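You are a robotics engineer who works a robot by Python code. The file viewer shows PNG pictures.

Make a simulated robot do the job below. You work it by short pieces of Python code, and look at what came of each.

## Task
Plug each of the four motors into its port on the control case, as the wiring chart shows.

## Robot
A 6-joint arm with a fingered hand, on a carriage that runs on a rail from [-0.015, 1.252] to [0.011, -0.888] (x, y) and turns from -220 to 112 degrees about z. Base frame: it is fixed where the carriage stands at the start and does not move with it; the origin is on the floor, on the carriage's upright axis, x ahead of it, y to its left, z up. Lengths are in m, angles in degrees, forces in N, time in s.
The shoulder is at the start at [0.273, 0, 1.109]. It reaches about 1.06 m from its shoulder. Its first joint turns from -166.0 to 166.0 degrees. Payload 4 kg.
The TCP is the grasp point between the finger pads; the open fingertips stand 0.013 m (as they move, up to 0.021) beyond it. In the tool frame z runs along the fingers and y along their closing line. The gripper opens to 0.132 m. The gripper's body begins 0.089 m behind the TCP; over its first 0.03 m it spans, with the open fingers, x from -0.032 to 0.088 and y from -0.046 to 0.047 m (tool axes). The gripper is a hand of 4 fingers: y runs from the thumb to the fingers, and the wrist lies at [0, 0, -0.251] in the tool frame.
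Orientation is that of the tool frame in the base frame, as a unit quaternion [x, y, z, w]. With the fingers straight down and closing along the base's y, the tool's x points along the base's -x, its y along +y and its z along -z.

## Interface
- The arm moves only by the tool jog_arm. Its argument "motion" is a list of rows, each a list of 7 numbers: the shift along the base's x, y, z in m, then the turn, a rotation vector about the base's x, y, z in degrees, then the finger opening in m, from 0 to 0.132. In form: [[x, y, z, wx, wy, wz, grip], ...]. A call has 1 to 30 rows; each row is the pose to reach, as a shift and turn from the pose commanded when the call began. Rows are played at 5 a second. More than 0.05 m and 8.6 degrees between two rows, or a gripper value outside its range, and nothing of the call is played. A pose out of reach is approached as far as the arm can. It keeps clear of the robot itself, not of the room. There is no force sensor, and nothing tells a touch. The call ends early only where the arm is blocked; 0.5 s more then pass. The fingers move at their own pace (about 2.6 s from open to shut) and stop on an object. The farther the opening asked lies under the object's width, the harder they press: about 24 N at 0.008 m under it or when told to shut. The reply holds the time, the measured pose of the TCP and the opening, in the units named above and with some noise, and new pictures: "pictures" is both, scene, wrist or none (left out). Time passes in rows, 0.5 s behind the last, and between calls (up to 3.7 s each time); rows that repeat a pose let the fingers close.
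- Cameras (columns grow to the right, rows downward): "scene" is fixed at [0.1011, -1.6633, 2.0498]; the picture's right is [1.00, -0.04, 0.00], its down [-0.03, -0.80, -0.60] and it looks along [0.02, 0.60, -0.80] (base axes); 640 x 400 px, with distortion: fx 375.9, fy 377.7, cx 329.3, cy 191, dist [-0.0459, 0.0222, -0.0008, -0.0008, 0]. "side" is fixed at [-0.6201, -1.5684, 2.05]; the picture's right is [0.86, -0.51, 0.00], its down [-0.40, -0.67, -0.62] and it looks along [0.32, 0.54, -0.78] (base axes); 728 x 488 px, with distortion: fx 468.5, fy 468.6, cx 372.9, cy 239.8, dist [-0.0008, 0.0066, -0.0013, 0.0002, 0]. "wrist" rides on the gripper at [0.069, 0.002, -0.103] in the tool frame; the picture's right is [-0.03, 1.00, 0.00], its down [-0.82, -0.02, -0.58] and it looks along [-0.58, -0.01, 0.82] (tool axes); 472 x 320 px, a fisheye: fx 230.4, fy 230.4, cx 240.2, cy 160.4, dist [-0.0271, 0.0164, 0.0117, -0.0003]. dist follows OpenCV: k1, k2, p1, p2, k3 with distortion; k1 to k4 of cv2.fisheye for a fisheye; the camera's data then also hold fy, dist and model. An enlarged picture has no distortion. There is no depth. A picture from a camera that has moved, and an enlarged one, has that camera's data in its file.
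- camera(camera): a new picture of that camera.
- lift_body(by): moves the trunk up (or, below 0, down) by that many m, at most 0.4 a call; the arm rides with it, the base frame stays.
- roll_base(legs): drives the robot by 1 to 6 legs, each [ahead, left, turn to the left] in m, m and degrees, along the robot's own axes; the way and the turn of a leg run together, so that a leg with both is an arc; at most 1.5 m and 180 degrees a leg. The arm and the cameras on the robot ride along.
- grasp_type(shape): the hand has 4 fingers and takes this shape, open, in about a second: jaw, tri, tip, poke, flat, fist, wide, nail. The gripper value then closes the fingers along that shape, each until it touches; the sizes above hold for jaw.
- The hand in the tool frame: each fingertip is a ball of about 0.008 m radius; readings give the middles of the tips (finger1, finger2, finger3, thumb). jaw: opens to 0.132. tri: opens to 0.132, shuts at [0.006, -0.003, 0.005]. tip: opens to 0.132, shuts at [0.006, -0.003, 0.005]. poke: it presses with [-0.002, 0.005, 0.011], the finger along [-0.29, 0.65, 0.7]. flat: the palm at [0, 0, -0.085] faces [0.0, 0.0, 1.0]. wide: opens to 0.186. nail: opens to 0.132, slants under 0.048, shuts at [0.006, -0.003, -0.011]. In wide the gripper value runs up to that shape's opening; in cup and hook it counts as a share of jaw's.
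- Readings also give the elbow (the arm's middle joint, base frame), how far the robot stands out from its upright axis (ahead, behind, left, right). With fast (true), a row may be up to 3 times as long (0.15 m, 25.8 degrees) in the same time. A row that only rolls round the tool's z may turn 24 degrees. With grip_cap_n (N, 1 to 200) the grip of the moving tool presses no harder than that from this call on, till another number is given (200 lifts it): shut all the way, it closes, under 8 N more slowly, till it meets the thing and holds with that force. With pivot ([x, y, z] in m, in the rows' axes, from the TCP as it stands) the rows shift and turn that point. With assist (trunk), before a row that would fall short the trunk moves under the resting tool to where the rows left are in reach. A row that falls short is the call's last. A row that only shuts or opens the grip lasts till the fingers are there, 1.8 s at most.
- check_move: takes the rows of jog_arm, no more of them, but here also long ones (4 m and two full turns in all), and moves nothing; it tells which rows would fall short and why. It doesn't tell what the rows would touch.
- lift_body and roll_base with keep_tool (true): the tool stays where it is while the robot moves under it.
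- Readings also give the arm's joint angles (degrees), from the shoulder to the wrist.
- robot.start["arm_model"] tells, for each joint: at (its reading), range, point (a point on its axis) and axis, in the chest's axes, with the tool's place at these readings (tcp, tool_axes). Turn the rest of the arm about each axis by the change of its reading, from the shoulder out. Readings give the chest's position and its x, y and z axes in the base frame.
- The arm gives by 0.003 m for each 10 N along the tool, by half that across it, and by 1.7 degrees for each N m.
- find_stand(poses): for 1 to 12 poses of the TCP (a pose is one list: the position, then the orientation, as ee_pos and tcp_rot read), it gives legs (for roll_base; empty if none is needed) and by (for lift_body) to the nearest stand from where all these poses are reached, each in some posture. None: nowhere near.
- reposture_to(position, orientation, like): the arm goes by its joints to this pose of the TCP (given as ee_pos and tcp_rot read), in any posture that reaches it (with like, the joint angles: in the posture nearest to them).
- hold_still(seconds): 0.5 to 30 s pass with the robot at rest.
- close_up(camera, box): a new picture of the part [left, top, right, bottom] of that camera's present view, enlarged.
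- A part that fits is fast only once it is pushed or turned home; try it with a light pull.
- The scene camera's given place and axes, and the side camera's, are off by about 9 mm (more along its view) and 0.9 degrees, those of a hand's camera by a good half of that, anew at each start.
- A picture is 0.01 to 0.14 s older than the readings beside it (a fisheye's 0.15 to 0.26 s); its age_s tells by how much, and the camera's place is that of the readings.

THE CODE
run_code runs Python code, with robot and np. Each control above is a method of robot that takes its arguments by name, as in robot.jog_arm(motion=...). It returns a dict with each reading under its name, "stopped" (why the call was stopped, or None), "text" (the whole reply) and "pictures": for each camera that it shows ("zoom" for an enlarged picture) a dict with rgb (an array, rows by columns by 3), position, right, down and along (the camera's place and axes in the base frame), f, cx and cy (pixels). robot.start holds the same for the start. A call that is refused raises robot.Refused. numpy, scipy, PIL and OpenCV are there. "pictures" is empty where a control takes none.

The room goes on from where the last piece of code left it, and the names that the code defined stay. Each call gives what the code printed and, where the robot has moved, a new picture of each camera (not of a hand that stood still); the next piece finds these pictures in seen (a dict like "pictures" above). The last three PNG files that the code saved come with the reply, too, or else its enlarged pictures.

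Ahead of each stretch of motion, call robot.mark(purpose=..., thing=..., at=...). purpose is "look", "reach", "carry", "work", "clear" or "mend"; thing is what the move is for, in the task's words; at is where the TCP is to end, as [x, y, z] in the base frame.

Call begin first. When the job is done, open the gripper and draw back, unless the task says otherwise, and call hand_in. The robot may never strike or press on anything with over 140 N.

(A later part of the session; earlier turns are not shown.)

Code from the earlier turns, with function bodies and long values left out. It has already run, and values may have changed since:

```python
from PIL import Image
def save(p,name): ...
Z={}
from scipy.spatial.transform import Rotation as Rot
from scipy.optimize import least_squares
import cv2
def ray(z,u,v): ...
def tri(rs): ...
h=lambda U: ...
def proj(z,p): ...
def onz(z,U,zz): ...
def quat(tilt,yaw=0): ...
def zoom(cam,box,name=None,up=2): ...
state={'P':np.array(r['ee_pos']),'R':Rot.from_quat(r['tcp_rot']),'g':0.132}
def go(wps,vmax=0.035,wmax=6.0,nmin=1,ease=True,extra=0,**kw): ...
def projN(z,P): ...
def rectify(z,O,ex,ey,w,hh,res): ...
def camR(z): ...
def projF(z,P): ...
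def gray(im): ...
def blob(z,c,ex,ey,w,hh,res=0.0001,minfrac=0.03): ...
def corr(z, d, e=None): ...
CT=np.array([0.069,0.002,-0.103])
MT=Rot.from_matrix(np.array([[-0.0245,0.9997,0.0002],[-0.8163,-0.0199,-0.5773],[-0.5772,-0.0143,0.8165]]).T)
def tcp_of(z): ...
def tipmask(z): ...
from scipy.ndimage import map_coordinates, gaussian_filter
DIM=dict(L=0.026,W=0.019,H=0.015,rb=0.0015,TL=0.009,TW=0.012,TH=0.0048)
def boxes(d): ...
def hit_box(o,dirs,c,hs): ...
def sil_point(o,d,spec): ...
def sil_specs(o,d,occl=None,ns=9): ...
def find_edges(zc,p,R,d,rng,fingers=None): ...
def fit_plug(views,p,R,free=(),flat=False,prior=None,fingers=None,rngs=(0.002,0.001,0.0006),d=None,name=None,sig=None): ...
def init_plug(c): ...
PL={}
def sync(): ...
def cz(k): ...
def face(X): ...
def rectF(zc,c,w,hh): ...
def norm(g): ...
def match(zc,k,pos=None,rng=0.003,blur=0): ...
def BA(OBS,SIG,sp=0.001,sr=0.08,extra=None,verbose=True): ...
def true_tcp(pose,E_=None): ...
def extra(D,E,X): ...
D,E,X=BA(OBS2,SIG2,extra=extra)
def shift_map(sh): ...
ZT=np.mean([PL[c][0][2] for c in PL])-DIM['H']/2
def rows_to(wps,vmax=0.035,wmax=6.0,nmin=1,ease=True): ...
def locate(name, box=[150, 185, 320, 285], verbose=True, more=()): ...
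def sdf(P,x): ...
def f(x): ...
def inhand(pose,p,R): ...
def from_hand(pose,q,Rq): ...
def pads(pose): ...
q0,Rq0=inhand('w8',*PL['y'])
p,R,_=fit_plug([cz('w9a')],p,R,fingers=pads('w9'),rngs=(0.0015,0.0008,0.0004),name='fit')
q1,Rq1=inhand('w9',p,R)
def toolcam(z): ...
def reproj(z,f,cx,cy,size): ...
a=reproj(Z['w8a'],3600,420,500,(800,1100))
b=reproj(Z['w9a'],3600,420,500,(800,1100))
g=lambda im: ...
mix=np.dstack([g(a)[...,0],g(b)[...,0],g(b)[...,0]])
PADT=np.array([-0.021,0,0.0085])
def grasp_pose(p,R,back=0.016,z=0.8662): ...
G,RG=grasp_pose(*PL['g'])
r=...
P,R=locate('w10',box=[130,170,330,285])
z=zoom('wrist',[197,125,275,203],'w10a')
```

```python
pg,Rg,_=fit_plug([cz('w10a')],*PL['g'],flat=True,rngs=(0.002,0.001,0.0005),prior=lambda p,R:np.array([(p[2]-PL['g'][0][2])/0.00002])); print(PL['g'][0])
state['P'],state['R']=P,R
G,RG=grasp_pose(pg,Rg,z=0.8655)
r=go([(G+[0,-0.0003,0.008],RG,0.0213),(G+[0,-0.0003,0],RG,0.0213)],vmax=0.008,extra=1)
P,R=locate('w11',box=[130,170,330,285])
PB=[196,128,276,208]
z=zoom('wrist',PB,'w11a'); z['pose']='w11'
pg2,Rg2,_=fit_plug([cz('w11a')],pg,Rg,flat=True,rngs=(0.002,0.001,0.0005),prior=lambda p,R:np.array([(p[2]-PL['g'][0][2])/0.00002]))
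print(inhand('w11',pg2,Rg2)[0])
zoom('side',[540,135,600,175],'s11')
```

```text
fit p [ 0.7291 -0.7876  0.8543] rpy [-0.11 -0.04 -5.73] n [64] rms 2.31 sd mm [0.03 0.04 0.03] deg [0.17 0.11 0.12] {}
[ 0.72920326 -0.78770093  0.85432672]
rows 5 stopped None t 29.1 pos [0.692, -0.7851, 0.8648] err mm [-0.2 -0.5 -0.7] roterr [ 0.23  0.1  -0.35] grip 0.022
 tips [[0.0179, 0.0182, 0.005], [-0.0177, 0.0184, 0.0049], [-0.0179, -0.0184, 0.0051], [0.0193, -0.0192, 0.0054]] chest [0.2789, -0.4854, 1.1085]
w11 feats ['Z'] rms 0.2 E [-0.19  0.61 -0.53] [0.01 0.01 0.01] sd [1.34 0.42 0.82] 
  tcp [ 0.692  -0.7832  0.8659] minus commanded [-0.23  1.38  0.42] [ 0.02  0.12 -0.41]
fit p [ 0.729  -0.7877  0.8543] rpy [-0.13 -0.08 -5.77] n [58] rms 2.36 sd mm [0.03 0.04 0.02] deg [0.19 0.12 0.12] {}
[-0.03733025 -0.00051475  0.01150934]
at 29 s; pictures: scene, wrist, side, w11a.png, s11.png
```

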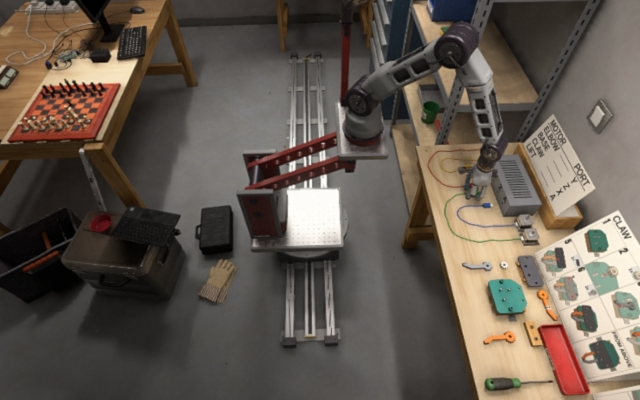

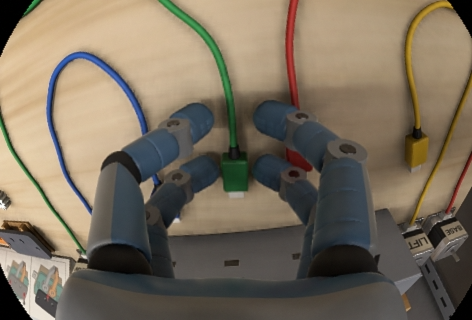

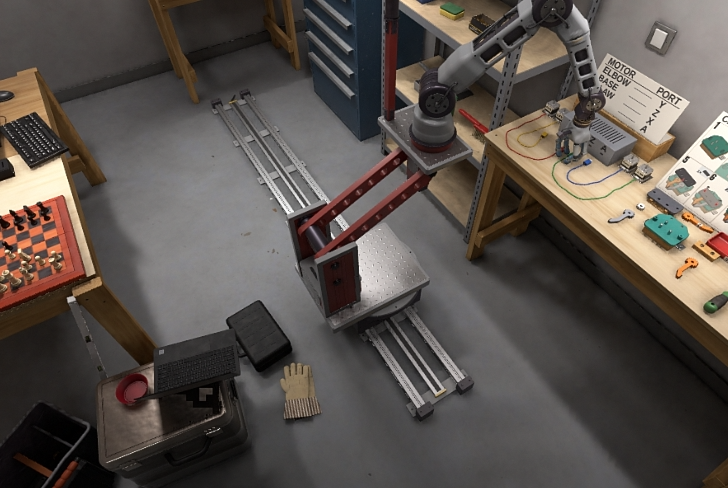

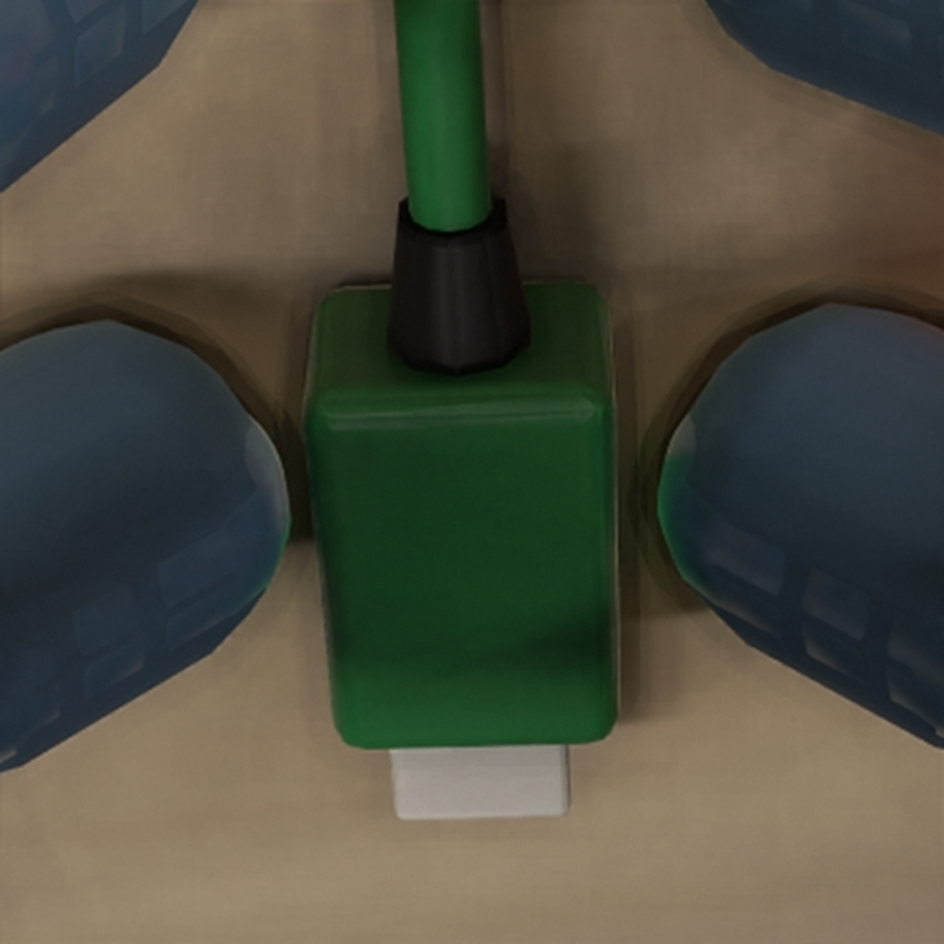

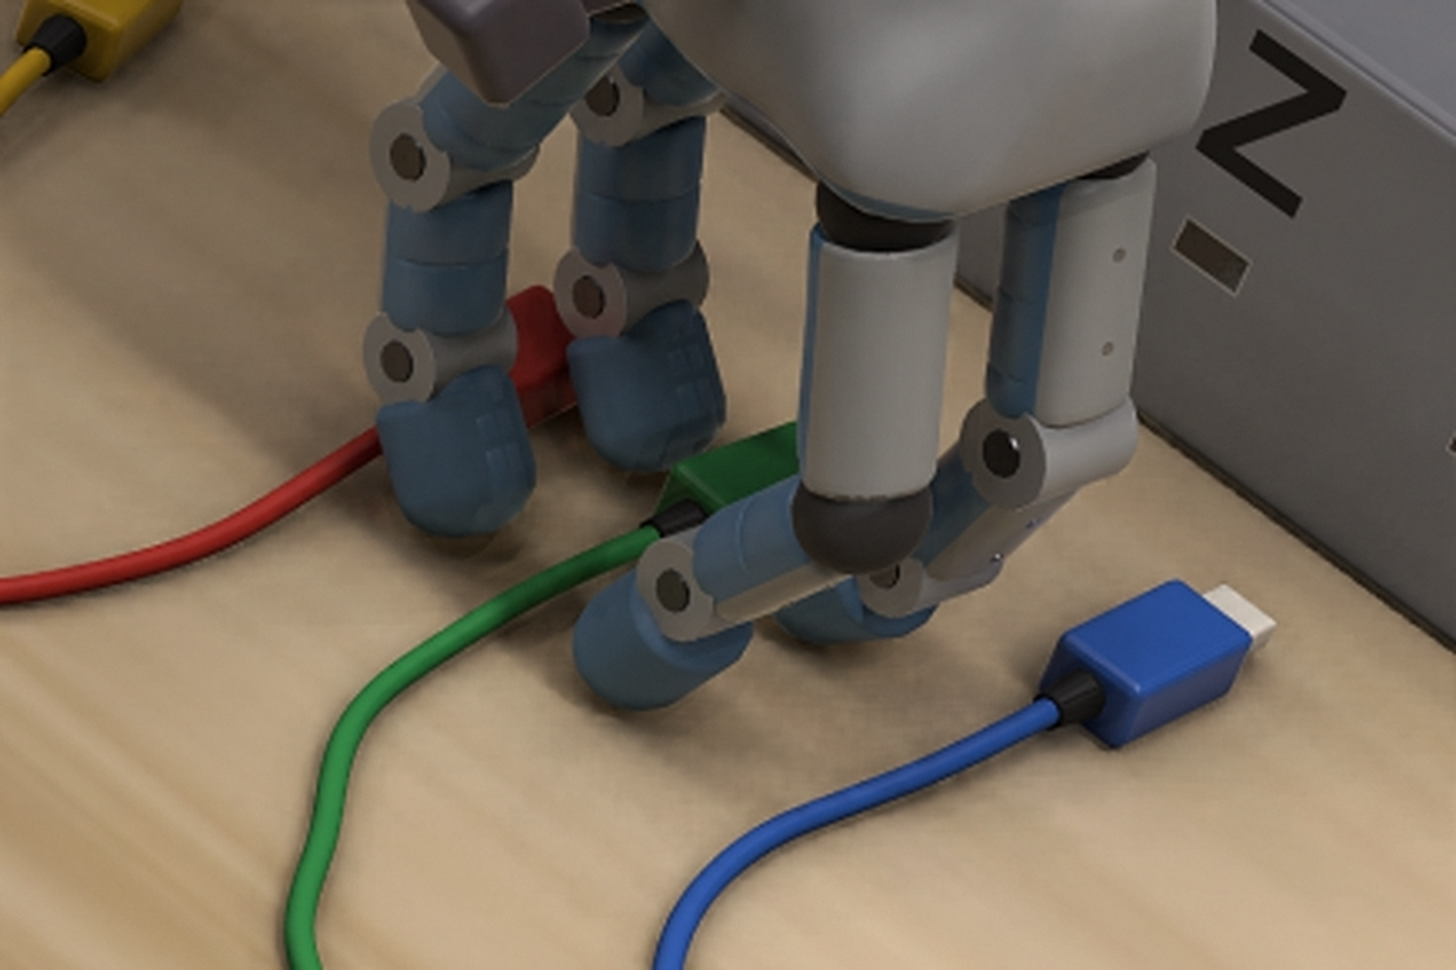

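```python
REF={'g':('w11a',)+inhand('w11',pg2,Rg2)}
state['P'],state['R']=np.array([0.692,-0.7832,0.8657]),R
r=go([(state['P']+[0,-0.0008,0.0002],state['R'],0.008)],nmin=1,extra=2)
O_,ex_,ey_=face(X); NRM=np.array([-ex_[1],ex_[0],0]); YAW=np.degrees(np.arctan2(NRM[1],NRM[0])); print(NRM,YAW)
RP=Rot.from_euler('z',YAW,degrees=True)
def tcp_for(port,gap,q,Rq,Rplug=None):
    # TCP pose that puts the tip's end `gap` in front of the port (gap<0: inside)
    Rp=RP if Rplug is None else Rplug
    Rt=Rp*Rq.inv(); p=X[port]-NRM*gap-Rp.apply([DIM['TL'],0,0])
    return p-Rt.apply(q),Rt
S,RS=tcp_for('X',0.009,REF['g'][1]+[0,0.001,0.001],quat(0).inv()); print(S)
robot.mark(purpose='carry',thing='plug of the CLAW motor to port X',at=S.tolist())
r=go([(state['P']+[-0.001,0.002,0.014],state['R'],0.008),(np.array([0.688,-0.755,0.894]),quat(0,-3),0.008),(np.array([0.694,-0.703,0.897]),quat(0,0),0.008),(S+[-0.018,0,0.0005],RS,0.008),(S,RS,0.008)],vmax=0.018,extra=1)
P,R=locate('w12',box=[185,175,290,275])
z=zoom('wrist',[196,135,276,215],'w12a'); z['pose']='w12'
zoom('scene',[425,135,515,215],'c12')
zoom('side',[545,115,595,150],'s12')
```

```text
rows 3 stopped None t 30.6 pos [0.693, -0.7858, 0.864] err mm [ 1.  -1.8 -1.9] roterr [ 0.1  -0.01  0.07] grip 0.0091
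 tips [[0.0181, 0.0054, 0.0018], [-0.0177, 0.0134, 0.0046], [-0.0173, -0.0143, 0.0047], [0.019, -0.0069, 0.0034]] chest [0.2789, -0.4854, 1.1085]
[0.99992563 0.01219576 0.        ] 0.6987829749686744
[ 0.73135249 -0.69060463  0.89431622]
rows 13 stopped None t 33.7 pos [0.7333, -0.6932, 0.8922] err mm [ 1.9 -2.6 -2.1] roterr [ 0.11  0.   -0.01] grip 0.009
 tips [[0.018, 0.012, 0.0047], [-0.0179, 0.0143, 0.0066], [-0.0173, -0.0143, 0.0064], [0.0192, -0.0128, 0.0046]] chest [0.2789, -0.4854, 1.1085]
w12 feats ['Xtl', 'Xtr', 'Xbl', 'Xbr'] rms 0.24 E [0.71 0.51 0.41] [ 0.   -0.01  0.  ] sd [0.72 0.27 0.55] 
  tcp [ 0.7344 -0.6908  0.8936] minus commanded [ 3.03 -0.23 -0.67] [ 0.05 -0.03 -0.07]
at 34 s; pictures: scene, wrist, side, w12a.png, c12.png, s12.png
```

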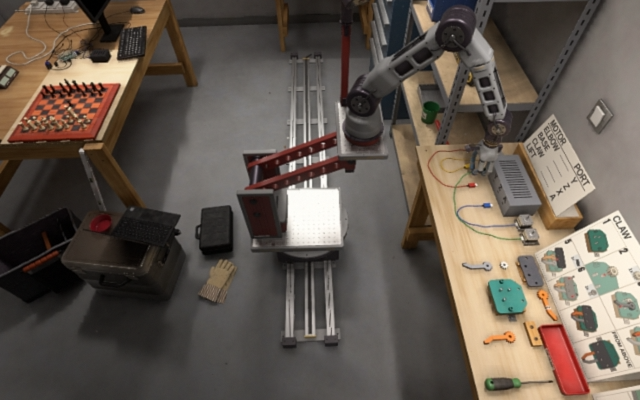

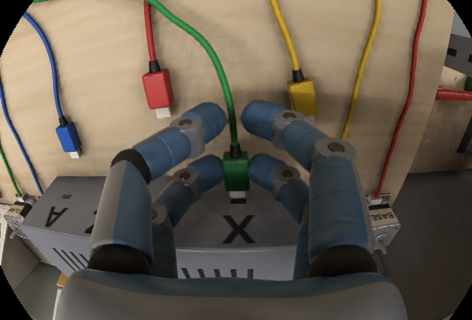

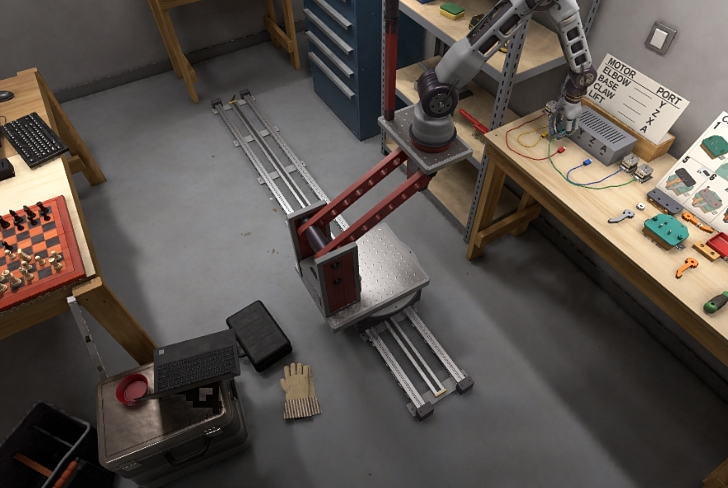

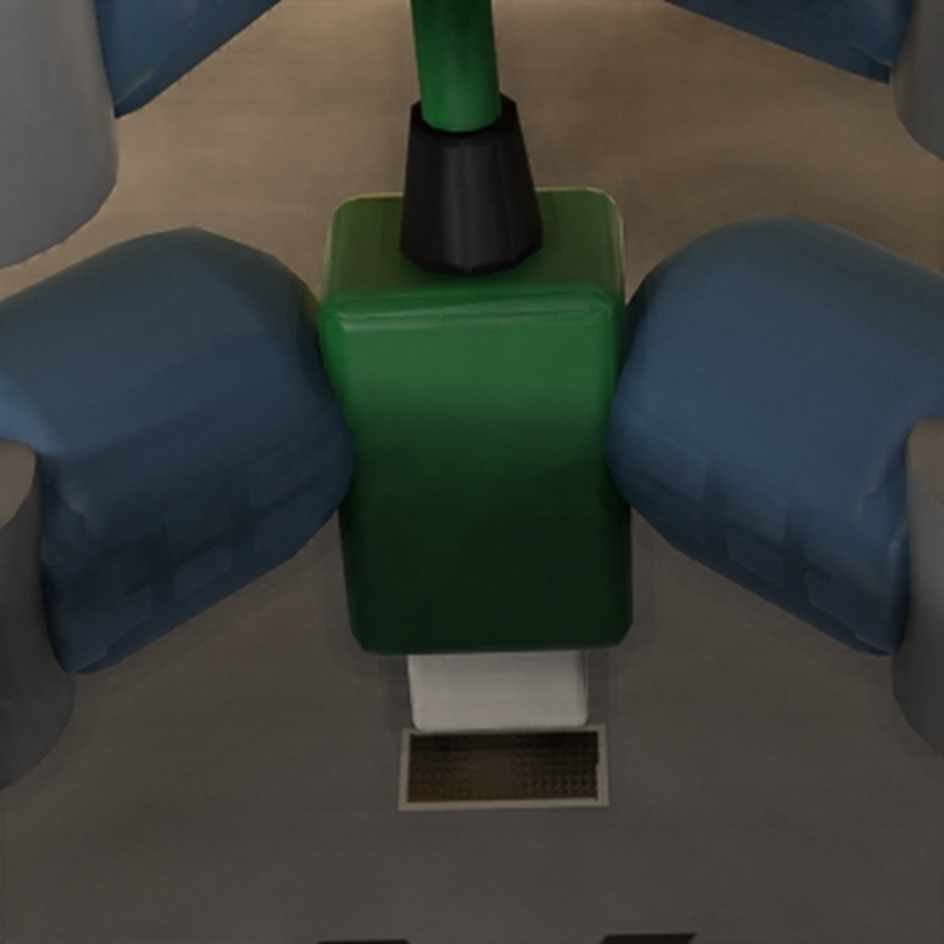

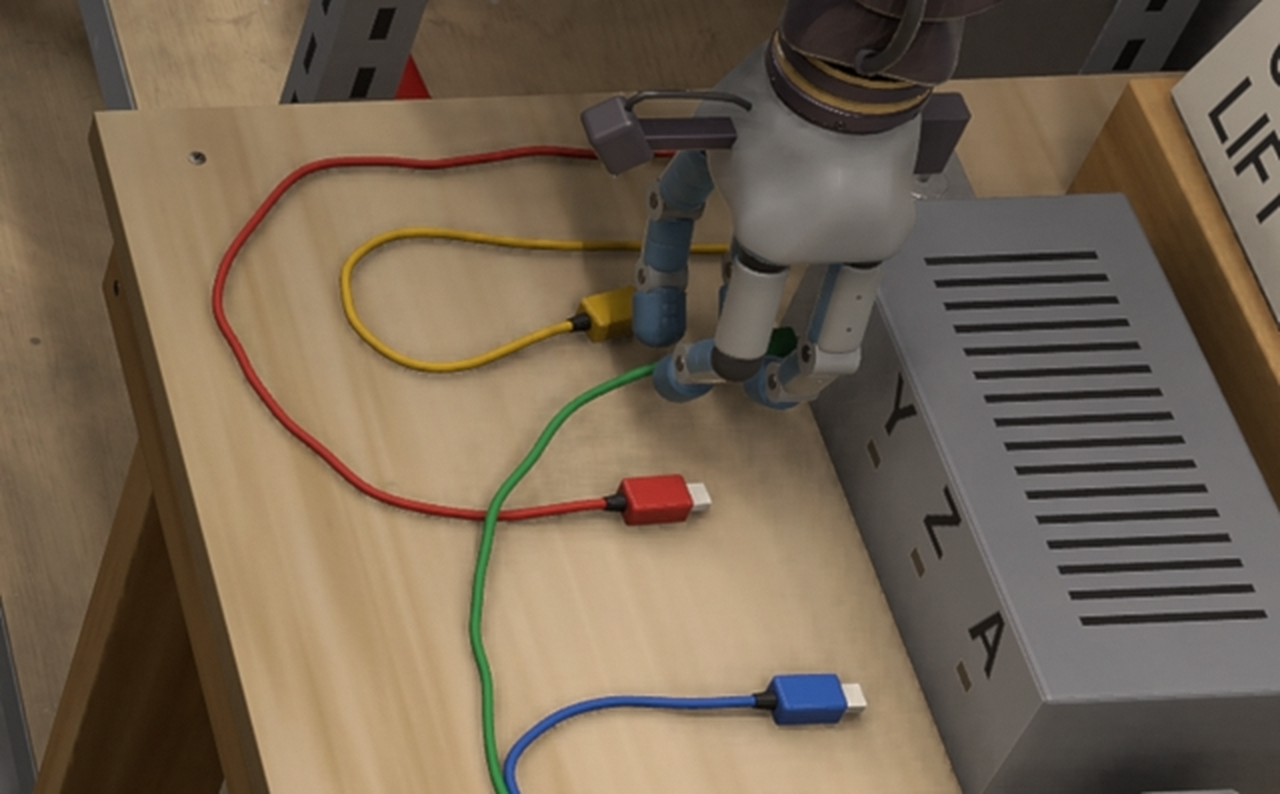

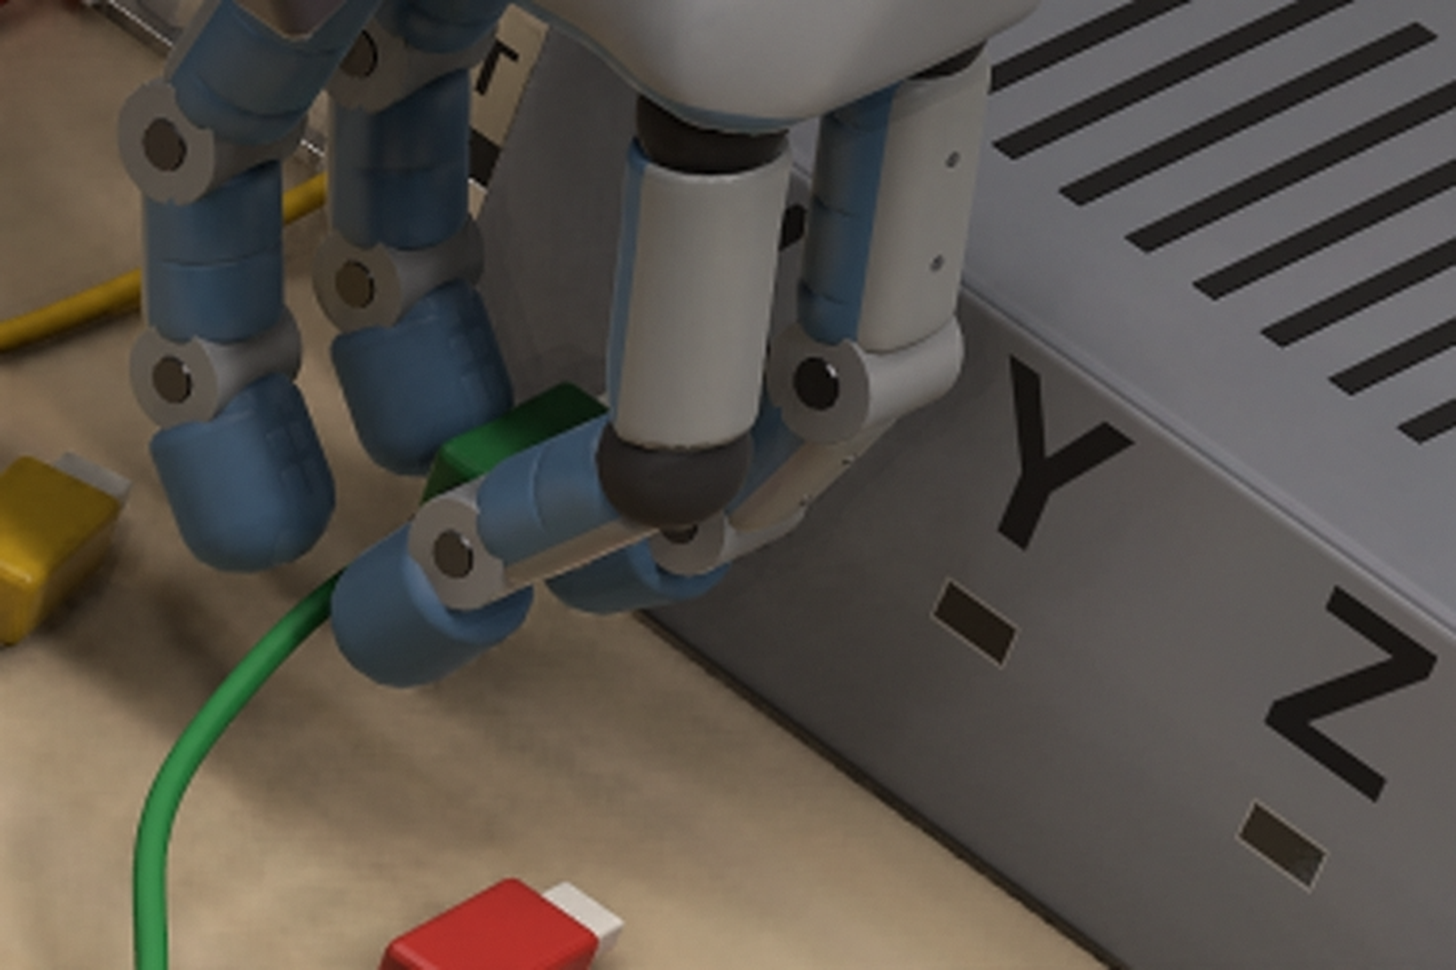

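```python
def plug_samples(d=DIM):
    L,W,H,TL,TW,TH,rb=[d[k] for k in ('L','W','H','TL','TW','TH','rb')]
    S=[];ex,ey,ez=np.eye(3)
    for y in np.linspace(-.8,.8,9): S.append((np.array([TL,y*TW/2,TH/2]),ey,'lum','tipf'))
    for s in(-1,1):
        for x in np.linspace(0.0045,0.008,5): S.append((np.array([x,s*TW/2,TH/2]),ex,'lum','tips'))
    for y in np.linspace(-.8,.8,9): S.append((np.array([-0.0004,y*TW/2,H/2-0.0004]),ey,'lum','front'))
    for s in(-1,1):
        for x in np.linspace(-0.007,-0.0022,5): S.append((np.array([x,s*W/2,H/2-rb]),ex,'chr','sidef'))
        for z_ in np.linspace(-0.0035,0.003,5): S.append((np.array([-L+rb,s*W/2,z_]),ez,'chr','sider'))
        for y in np.linspace(0.0049,0.0063,3): S.append((np.array([-L+0.0003,s*y,-H/2+0.0005]),ey,'chr','rearb'))
        for x in np.linspace(0.0012,0.0065,6): S.append((np.array([-L-x,s*(0.0039-0.125*x),0]),np.array([-1,-s*0.125,0]),'lum','necks'))
    for a in np.radians([-50,-38,-26,-14,14,26,38,50]): S.append((np.array([-L,0.0038*np.sin(a),0.0038*np.cos(a)]),np.array([0,np.cos(a),-np.sin(a)]),'lum','neckb'))
    return S
def edge_at(zc,im,Q,T,kind,rng,tmpl=None):
    u=proj(zc,Q); tv=proj(zc,Q+T*1e-3)-u; tv/=np.linalg.norm(tv); nv=np.array([-tv[1],tv[0]])
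    rr=rng*zc['f']/((Q-zc['position'])@zc['along']); s=np.arange(-rr-1,rr+1.01,0.25)
    pts=u+s[:,None,None]*nv+np.arange(-2,3)[None,:,None]*tv
    if pts.min()<1 or pts[...,0].max()>im.shape[1]-2 or pts[...,1].max()>im.shape[0]-2: return None
    prof=np.stack([map_coordinates(im[...,c],[pts[...,1],pts[...,0]],order=1).mean(1) for c in range(3)],-1)
    if kind=='chr': prof=prof/(prof.sum(-1,keepdims=True)+10)*300
    g=gaussian_filter(np.linalg.norm(np.gradient(prof,axis=0),axis=1),2); i=4+np.argmax(g[4:-4])
    if i<=4 or i>=len(g)-5 or g[i]<0.35: return None
    off=0.5*(g[i-1]-g[i+1])/(g[i-1]-2*g[i]+g[i+1])
    return u+(s[i]+off*0.25)*nv,nv,s[i]+off*0.25
def smooth(z): return gaussian_filter(z['rgb'].astype(np.float32),(0.6,0.6,0))
def calib_samples(ref):
    zc=toolcam(Z[ref[0]]);q,Rq=ref[1:];im=smooth(zc);out=[]
    for p,t,kind,nm in plug_samples():
        Q=q+Rq.apply(p); e=edge_at(zc,im,Q,Rq.apply(t),kind,0.0007)
        if e is None: continue
        dep=(Q-zc['position'])@zc['along']; dQ=(zc['right']*e[1][0]+zc['down']*e[1][1])*e[2]*dep/zc['f']
        out.append((p+Rq.inv().apply(dQ),t,kind,nm))
    return out
def fit_inhand(z,ref,init=None,sx=0.0002,name='fit',skip=(),dx0=0):
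    zc=toolcam(z);im=smooth(zc);S=[s for s in calib_samples(ref) if s[3] not in skip]
    q0,Rq0=ref[1:]; pin=Rq0.inv().apply(np.array([PADT[0],q0[1],PADT[2]])-q0)
    q,Rq=init if init else (q0+[0,0.0008,0.0008],Rq0)
    for rng in (0.0016,0.0008,0.0004):
        es=[(s,edge_at(zc,im,q+Rq.apply(s[0]),Rq.apply(s[1]),s[2],rng)) for s in S]; es=[(s,e) for s,e in es if e]
        Pm=np.array([s[0] for s,e in es]);U=np.array([e[0] for s,e in es]);N=np.array([e[1] for s,e in es]);sg=np.array([0.35 if s[2]=='lum' else 0.6 for s,e in es])
        def f(x):
            qq=q+x[:3];RR=Rot.from_rotvec(x[3:]*50)*Rq
            return np.r_[((projN(zc,qq+RR.apply(Pm))-U)*N).sum(1)/sg,((qq+RR.apply(pin))[0]-PADT[0]-dx0)/sx]
        s=least_squares(f,np.zeros(6),x_scale=1e-3,loss='soft_l1')
        q=q+s.x[:3];Rq=Rot.from_rotvec(s.x[3:]*50)*Rq
    sd=np.sqrt(np.diag(np.linalg.inv(s.jac.T@s.jac)))
    g={}
    for (sm,e),rr in zip(es,s.fun[:-1]*sg): g.setdefault(sm[3],[]).append(rr)
    print('inhand q',(q*1e3).round(2),'rpy',(quat(0)*Rq).as_euler('xyz',degrees=True).round(2),'pinch shift',((q+Rq.apply(pin)-q0-Rq0.apply(pin))*1e3).round(2),'sd',(sd[:3]*1e3).round(2),np.degrees(sd[3:]*50).round(2),{k:(len(v),round(float(np.sqrt(np.mean(np.square(v)))),2)) for k,v in g.items()})
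    if name:
        o=cv2.resize((255*(z['rgb']/255.)**0.7).astype(np.uint8),None,fx=2,fy=2,interpolation=cv2.INTER_CUBIC)
        for p,u in zip(projN(zc,q+Rq.apply(Pm)),U):
            cv2.circle(o,tuple(int(round(a*2+.5)) for a in p),2,(0,255,255),-1);cv2.circle(o,tuple(int(round(a*2+.5)) for a in u),1,(255,0,255),-1)
        Image.fromarray(o).save(name+'.png')
    return q,Rq
qf,Rqf=fit_inhand(Z['w12a'],REF['g'],sx=0.01,name=None)
q,Rq=fit_inhand(Z['w12a'],REF['g'])
def report(pose,port,q,Rq):
    p,Rp=from_hand(pose,q,Rq); tip=p+Rp.apply([DIM['TL'],0,0]); d=RP.inv().apply(tip-X[port])
    print('tip vs port (ahead,left,up) mm',(d*1e3).round(2),'plug rpy vs port',(RP.inv()*Rp).as_euler('xyz',degrees=True).round(2)); return d,RP.inv()*Rp
report('w12','X',q,Rq); report('w12','X',qf,Rqf)
p,Rp=from_hand('w12',q,Rq)
pp,RR,_=fit_plug([cz('s12'),cz('c12')],p,Rp,fingers=pads('w12'),rngs=(0.0001,),name='fit2',prior=lambda a,b:np.r_[(a-p)/1e-6,(b*Rp.inv()).as_rotvec()/1e-5])
Image.fromarray(rectF(cz('w12'),X['X']+[0,0,0.015],0.05,0.06)).resize((800,960)).save('rect.png')
```

```text
inhand q [-37.14   0.54  11.64] rpy [ 0.38 -2.49  1.14] pinch shift [0.3  0.81 0.78] sd [0.13 0.03 0.15] [0.37 0.15 0.06] {'tipf': (9, 1.0), 'tips': (10, 1.11), 'front': (9, 0.45), 'sidef': (9, 1.52), 'sider': (8, 1.37), 'rearb': (6, 0.26), 'necks': (12, 0.46), 'neckb': (7, 0.41)}
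inhand q [-37.2    0.54  11.71] rpy [ 0.35 -2.54  1.13] pinch shift [0.23 0.81 0.86] sd [0.13 0.02 0.14] [0.37 0.15 0.06] {'tipf': (9, 1.0), 'tips': (10, 1.12), 'front': (9, 0.42), 'sidef': (9, 1.55), 'sider': (8, 1.37), 'rearb': (6, 0.23), 'necks': (12, 0.48), 'neckb': (7, 0.42)}
tip vs port (ahead,left,up) mm [-6.1  -0.08  0.56] plug rpy vs port [ 0.4  -2.57  1.07]
tip vs port (ahead,left,up) mm [-6.17 -0.07  0.62] plug rpy vs port [ 0.43 -2.52  1.07]
fit p [ 0.7716 -0.6899  0.882 ] rpy [ 0.4  -2.57  1.77] n [13, 26] rms 1.21 sd mm [0. 0. 0.] deg [0. 0. 0.] {}
at 34 s; pictures: fit.png, fit2.png, rect.png
```

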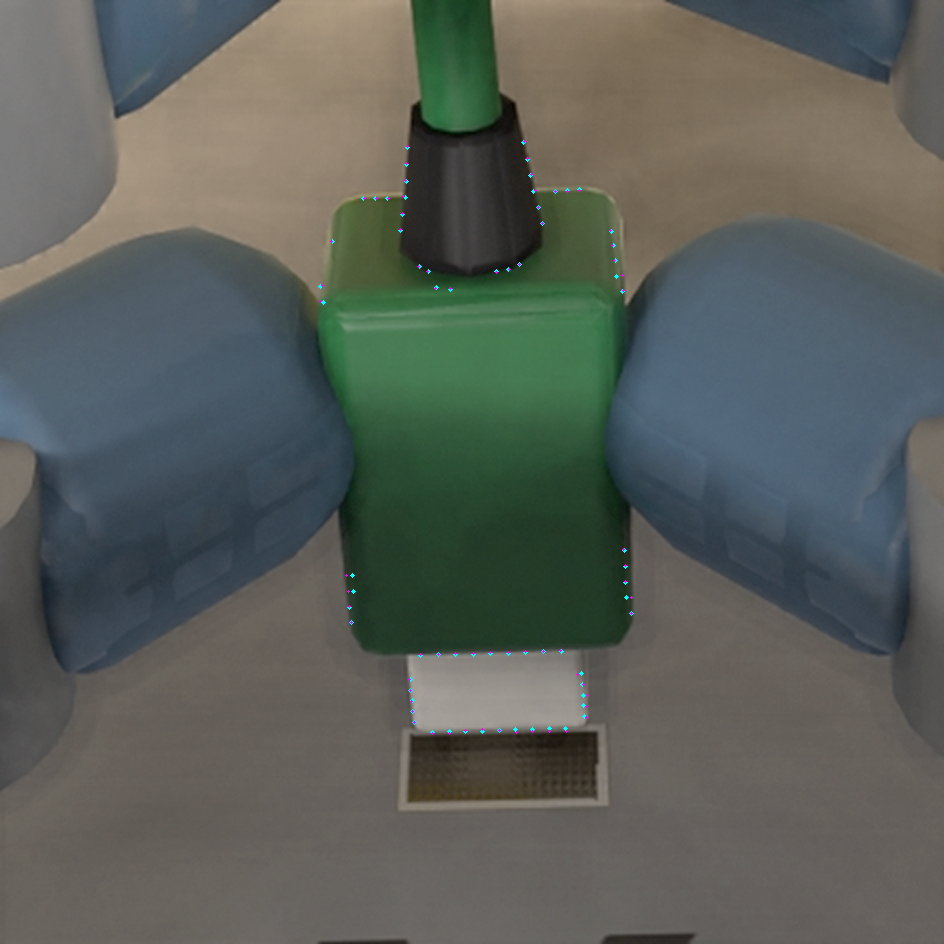

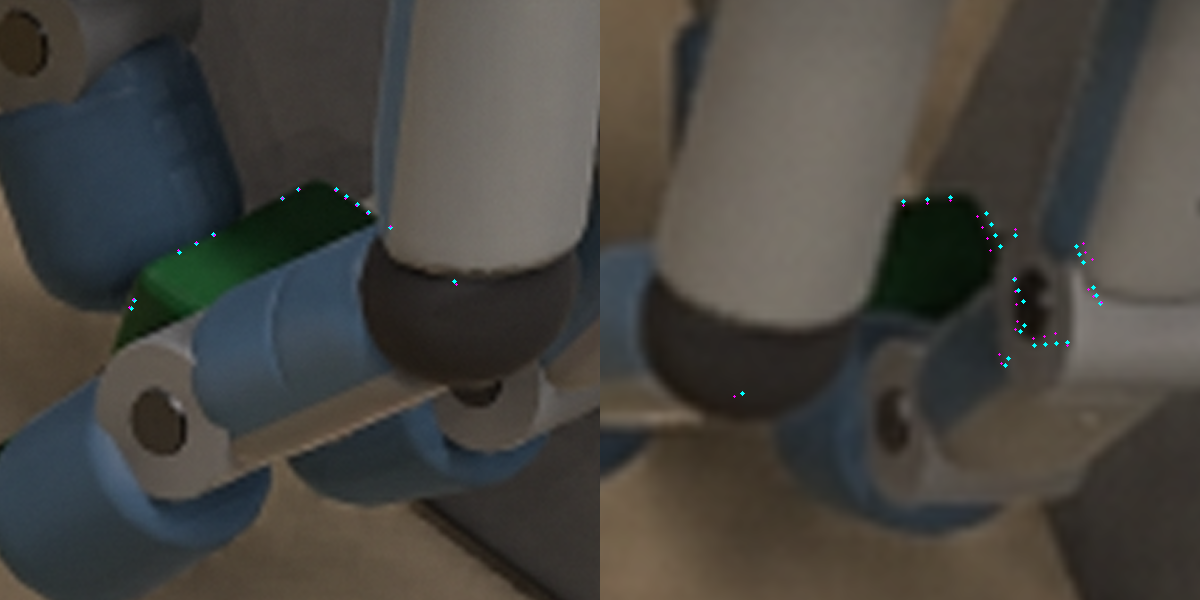

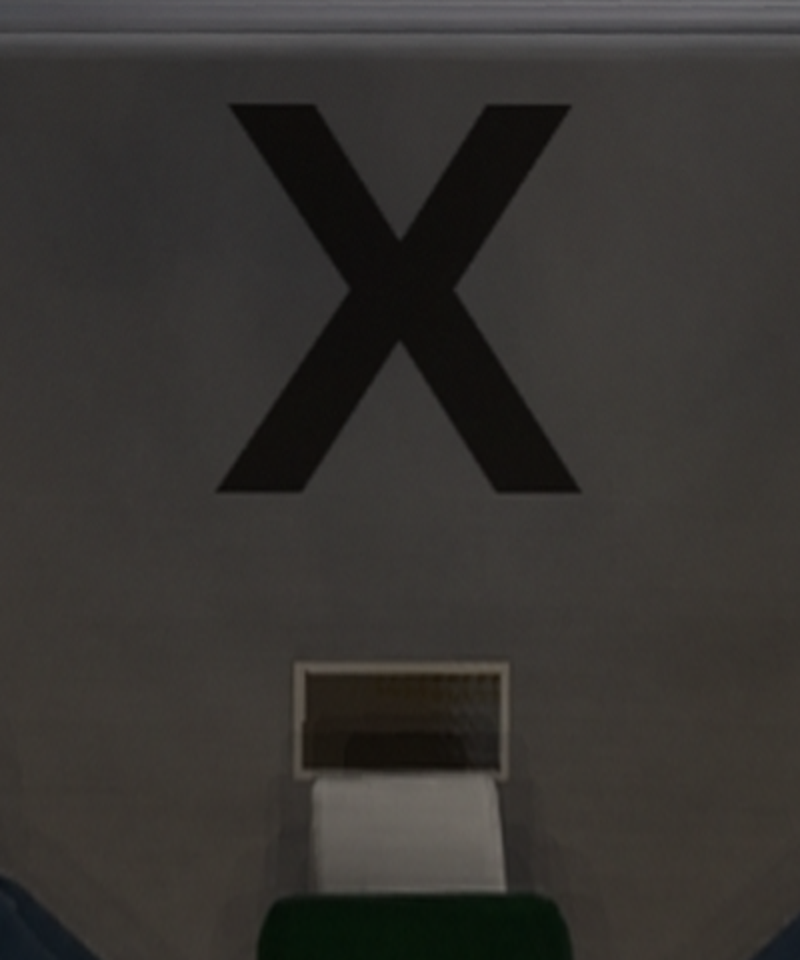

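```python
state['P'],state['R']=true_tcp('w12')
T,RT=tcp_for('X',0.0018,q,Rq,RP*Rot.from_euler('xyz',[0.4,-0.4,0],degrees=True)); print(T,(RT*quat(0).inv()).as_euler('xyz',degrees=True))
robot.mark(purpose='work',thing='plug of the CLAW motor into port X',at=(T+NRM*0.011).tolist())
r=go([(T,RT,0.008)],nmin=3,extra=1)
P,R=locate('w13',box=[185,175,290,275])
z=zoom('wrist',[196,135,276,215],'w13a'); z['pose']='w13'
q,Rq=fit_inhand(z,REF['g'],init=(q,Rq),name=None)
report('w13','X',q,Rq)
def side_check(pose,q,Rq,name='fit2'):
    p,Rp=from_hand(pose,q,Rq); u=projF if False else None
    zs=seen['side'] if 'seen' in globals() else robot.start['pictures']['side']
    c=proj(corr(robot.start['pictures']['side'],D['side']),p)
    z=zoom('side',[c[0]-22,c[1]-15,c[0]+22,c[1]+15]); zc=cz(z); im=smooth(z)
    v=p-cz(pose)['position']; v/=np.linalg.norm(v)
    o=Rp.inv().apply(zc['position']-p); out=[]
    for sp in [(0,0,1,1,t) for t in np.linspace(0.2,0.85,5)]+[(0,1,1,1,t) for t in np.linspace(0.2,0.8,4)]:
        a,n,e=sil_point(o,DIM,sp); Q=p+Rp.apply(a); ed=edge_at(zc,im,Q,Rp.apply(e),'lum',0.0012)
        if ed: out.append((sp[1],round(float(ed[2]/((proj(zc,Q+v*1e-3)-proj(zc,Q))@ed[1])),2)))
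    print('side camera: shift along the hand camera ray, mm',out)
side_check('w13',q,Rq)
```

```text
[ 0.73912958 -0.68983711  0.89483122] [ 0.00894127  2.1410798  -0.43465652]
rows 4 stopped None t 34.8 pos [0.736, -0.6916, 0.8937] err mm [-3.1 -1.8 -1.1] roterr [ 0.1  -0.31  0.09] grip 0.009
 tips [[0.018, 0.012, 0.0047], [-0.0179, 0.0143, 0.0066], [-0.0173, -0.0143, 0.0064], [0.0192, -0.0128, 0.0046]] chest [0.2789, -0.4854, 1.1085]
w13 feats ['Xtl', 'Xtr', 'Xbl', 'Xbr'] rms 0.43 E [2.07 0.84 0.49] [ 0.   -0.02  0.01] sd [0.74 0.27 0.59] 
  tcp [ 0.7369 -0.69    0.8955] minus commanded [-2.18 -0.17  0.65] [ 0.16 -0.27  0.03]
inhand q [-37.15   0.5   11.52] rpy [-0.17 -2.39  1.17] pinch shift [0.29 0.79 0.63] sd [0.12 0.02 0.13] [0.29 0.11 0.06] {'tipf': (9, 0.18), 'tips': (10, 0.95), 'front': (9, 0.2), 'sidef': (9, 1.53), 'sider': (8, 1.4), 'rearb': (6, 0.37), 'necks': (12, 0.48), 'neckb': (8, 0.28)}
tip vs port (ahead,left,up) mm [-3.98 -0.11  1.03] plug rpy vs port [ 0.04 -0.52  0.06]
side camera: shift along the hand camera ray, mm [(0, 0.56), (0, 0.22), (0, 0.26), (0, 0.35), (0, 0.33), (1, -1.96), (1, -0.87), (1, -0.56), (1, -0.69)]
at 35 s; pictures: scene, wrist, side, w13a.png
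```

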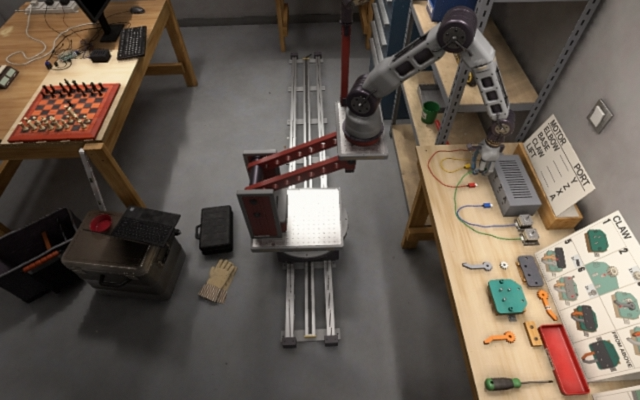

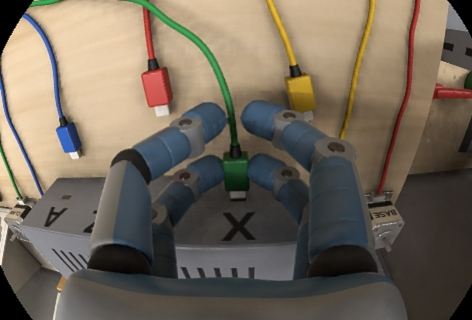

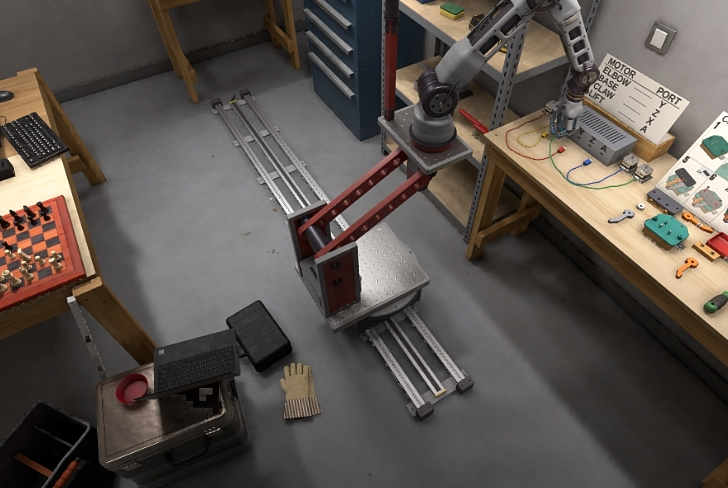

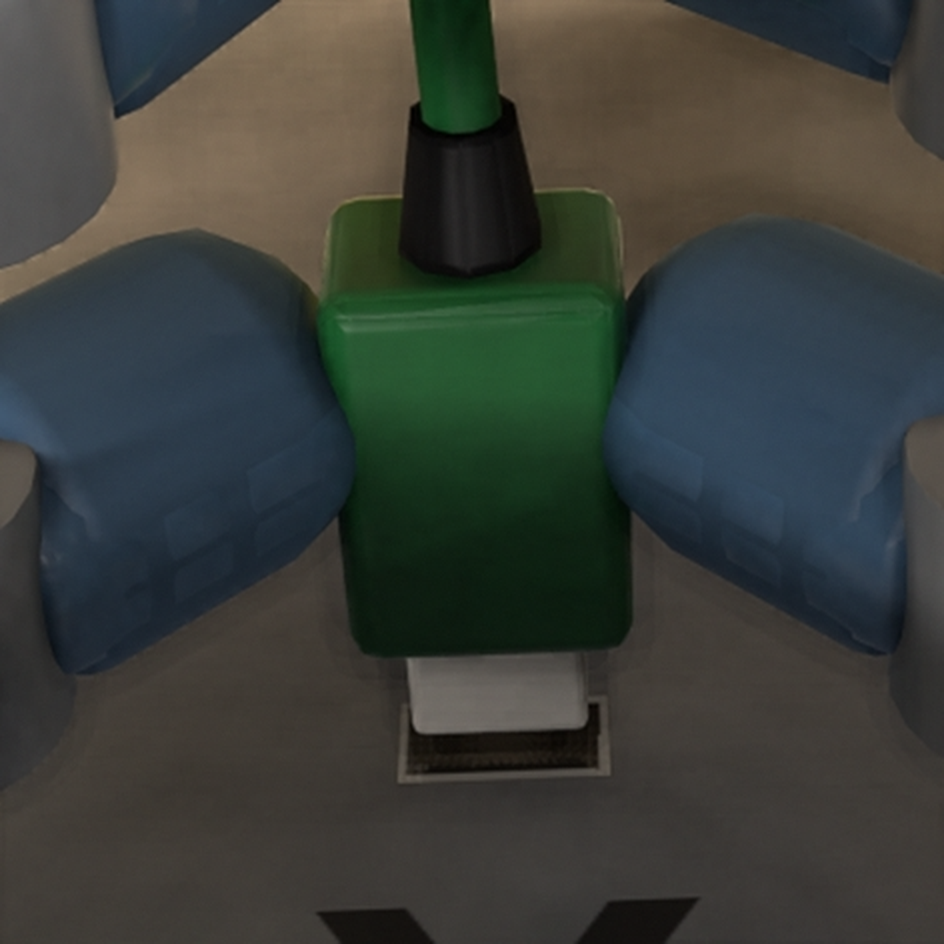

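```python
def step(d,rot=None,n=2,extra=1,g=None):
    R2=state['R'] if rot is None else Rot.from_rotvec(RP.apply(rot),degrees=True)*state['R']
    return go([(state['P']+RP.apply(np.array(d)*1e-3),R2,state['g'] if g is None else g)],nmin=n,extra=extra,vmax=0.006)
cnt=[13]
def look(c,port,skip=(),show=True,side=True):
    global q,Rq
    cnt[0]+=1; nm='w%d'%cnt[0]
    locate(nm,box=[185,175,290,275])
    z=zoom('wrist',[196,135,276,215],nm+'a' if show else None); z['pose']=nm; Z[nm+'a']=z
    q,Rq=fit_inhand(z,REF[c],init=(q,Rq),name=None,skip=skip)
    out=report(nm,port,q,Rq)
    if side: side_check(nm,q,Rq)
    return out
r=step([2.7,-0.05,-0.95])
look('g','X')
```

```text
rows 3 stopped None t 35.8 pos [0.7381, -0.6906, 0.8941] err mm [-3.7 -0.7  0.2] roterr [ 0.1  -0.31  0.09] grip 0.0091
 tips [[0.018, 0.012, 0.0047], [-0.0179, 0.0143, 0.0066], [-0.0173, -0.0143, 0.0064], [0.0192, -0.0128, 0.0046]] chest [0.2789, -0.4854, 1.1085]
w14 feats ['Xtl', 'Xtr', 'Xbl', 'Xbr'] rms 0.38 E [ 1.8   0.63 -0.14] [ 0.   -0.02  0.01] sd [0.72 0.27 0.58] 
  tcp [ 0.7398 -0.6886  0.8951] minus commanded [-2.05  1.23  1.24] [ 0.13 -0.32 -0.02]
inhand q [-37.13   0.46  11.39] rpy [ 0.16 -2.52  1.13] pinch shift [0.31 0.74 0.54] sd [0.13 0.03 0.13] [0.3  0.12 0.07] {'tipf': (9, 0.16), 'tips': (9, 1.35), 'front': (9, 0.16), 'sidef': (9, 1.59), 'sider': (7, 1.63), 'rearb': (6, 0.45), 'necks': (12, 0.48), 'neckb': (8, 0.25)}
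tip vs port (ahead,left,up) mm [-1.13  1.14  0.87] plug rpy vs port [ 0.33 -0.7  -0.02]
side camera: shift along the hand camera ray, mm [(0, 0.59), (0, 0.36), (0, 0.48), (0, 0.53), (0, 0.44), (1, -0.68), (1, 0.05), (1, 0.31), (1, 0.0)]
at 36 s; pictures: scene, wrist, side, w14a.png
```

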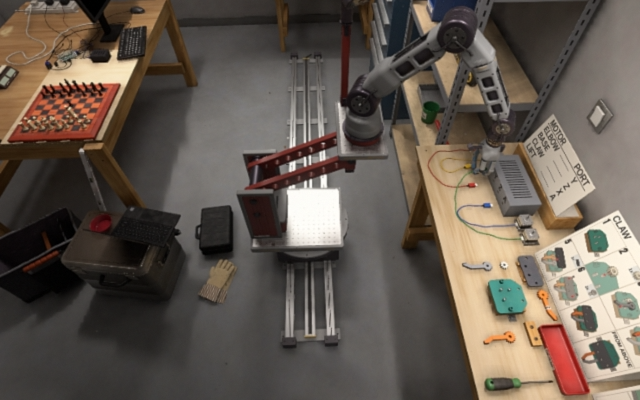

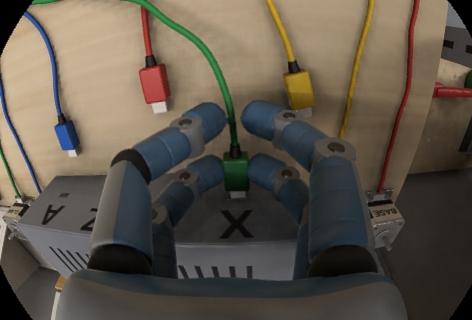

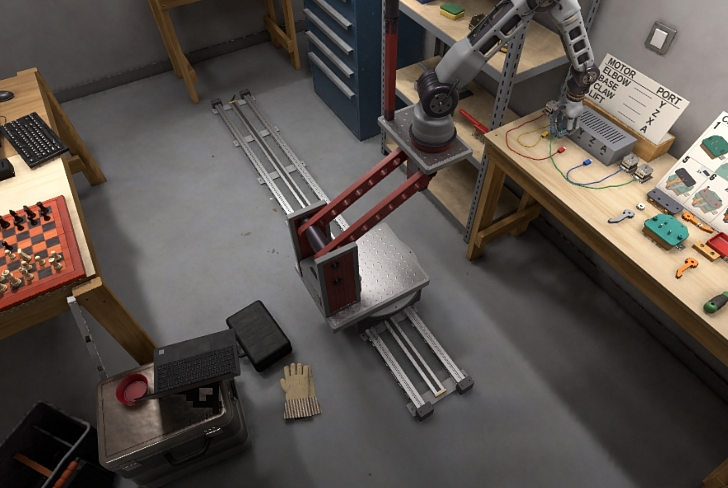

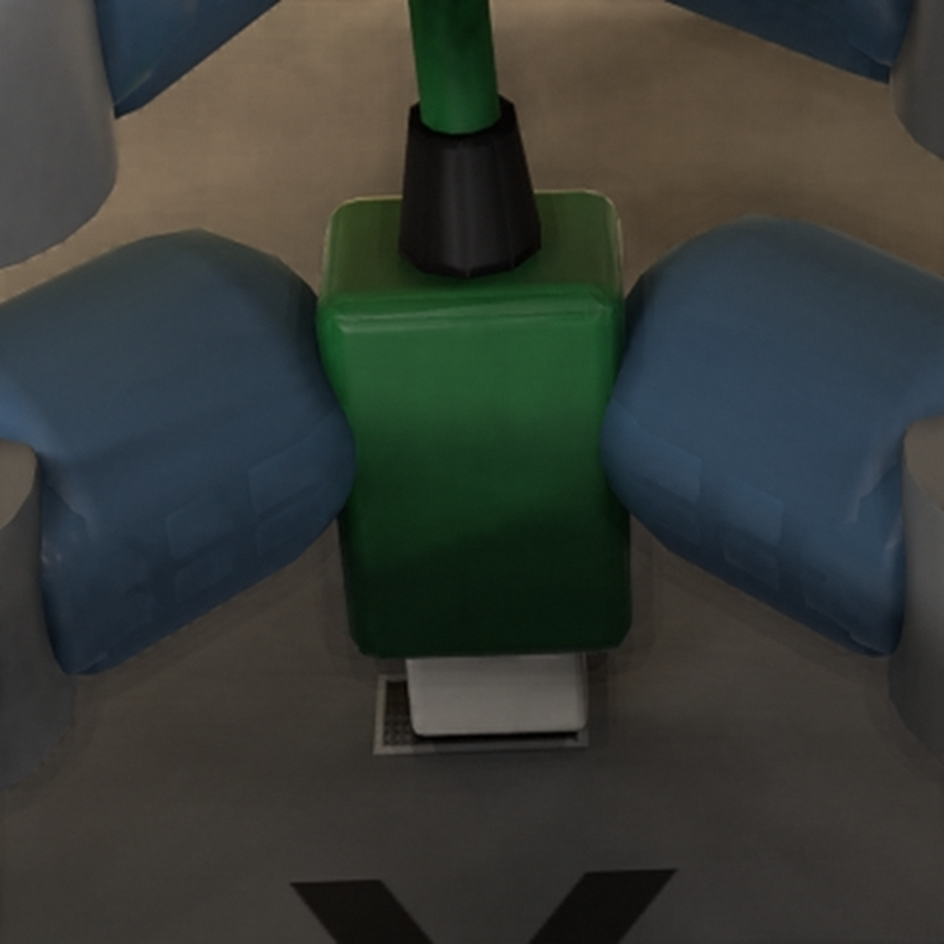

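```python
AM=robot.start['arm_model']; JI=[0,1,3,4,5,6]
def fk(j,chest=np.array([0.2789,-0.4854,1.1085]),Rc=Rot.from_euler('z',-0.0066)):
    P=np.array(AM['tcp']);R=Rot.from_matrix(np.array(AM['tool_axes']).T)
    for k in reversed(range(6)):
        i=JI[k]; a=np.array(AM['axis'][i]);a=a/np.linalg.norm(a); p=np.array(AM['point'][i]); Rj=Rot.from_rotvec(a*np.radians(j[k]-AM['at'][i]))
        P=p+Rj.apply(P-p);R=Rj*R
    return chest+Rc.apply(P),Rc*R
def ik(P,R,j0):
    f=lambda j:np.r_[(fk(j)[0]-P)*1e3,np.degrees((fk(j)[1]*R.inv()).as_rotvec())*5]
    return least_squares(f,j0).x
for nm in ['w9','w10','w11','w12','w13','w14']:
    r=Z[nm]['r']; j=np.array(r['joint angles'])[JI]; P,R=true_tcp(nm)
    print(nm,'read',j,'vision',ik(P,R,j).round(2),'fk-ee',((fk(j)[0]-r['ee_pos'])*1e3).round(1))
j=np.array(Z['w14']['r']['joint angles'])[JI]
print('cmd13',ik(T,RT,j).round(2),'cmd14',ik(state['P'],state['R'],j).round(2),'cmd12',ik(S,RS,j).round(2))
J=np.array([np.r_[(fk(j+np.eye(6)[k]*0.1)[0]+fk(j+np.eye(6)[k]*0.1)[1].apply([-0.046,0,0.011])-fk(j)[0]-fk(j)[1].apply([-0.046,0,0.011]))*1e3] for k in range(6)]); print(J.round(2))
```

```text
w9 read [  23.9   32.3  120.     0.    27.8 -123.2] vision [ 2.3780e+01  3.1940e+01  1.2005e+02  7.0000e-02  2.8050e+01 -1.2307e+02] fk-ee [-0.9  0.1 -1.9]
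w10 read [ 3.550e+01  3.530e+01  1.127e+02 -1.000e-01  3.210e+01 -1.202e+02] vision [  35.53   35.04  112.74    0.     32.42 -120.32] fk-ee [0.6 1.3 0.2]
w11 read [  35.5   37.4  112.8    0.    30.  -119.8] vision [ 3.5390e+01  3.7010e+01  1.1303e+02 -1.1000e-01  3.0080e+01 -1.1953e+02] fk-ee [ 0.3  0.8 -1.5]
w12 read [  24.1   33.3  114.7    0.    32.  -115.2] vision [ 2.3940e+01  3.3120e+01  1.1466e+02  1.1000e-01  3.2220e+01 -1.1504e+02] fk-ee [ 0.3  0.9 -0.3]
w13 read [  23.5   34.   112.8   -1.1   34.9 -112.6] vision [  23.41   33.8   112.82   -1.01   35.18 -112.54] fk-ee [1.1 0.4 0. ]
w14 read [  23.3   34.2  112.5   -1.1   35.  -112.4] vision [  23.13   33.99  112.5    -1.01   35.25 -112.22] fk-ee [ 1.3  0.3 -0.9]
cmd13 [  23.17   34.11  112.33   -1.43   35.55 -111.92] cmd14 [  23.05   34.42  111.88   -1.42   35.69 -111.82] cmd12 [  24.03   32.81  115.16    0.     32.03 -115.1 ]
[[-0.36 -0.88 -0.  ]
 [-0.36  0.16 -0.95]
 [-0.89  0.39 -0.48]
 [ 0.1   0.18  0.01]
 [-0.42  0.18 -0.06]
 [-0.   -0.08 -0.  ]]
at 36 s; pictures: none, as the robot has not moved
```

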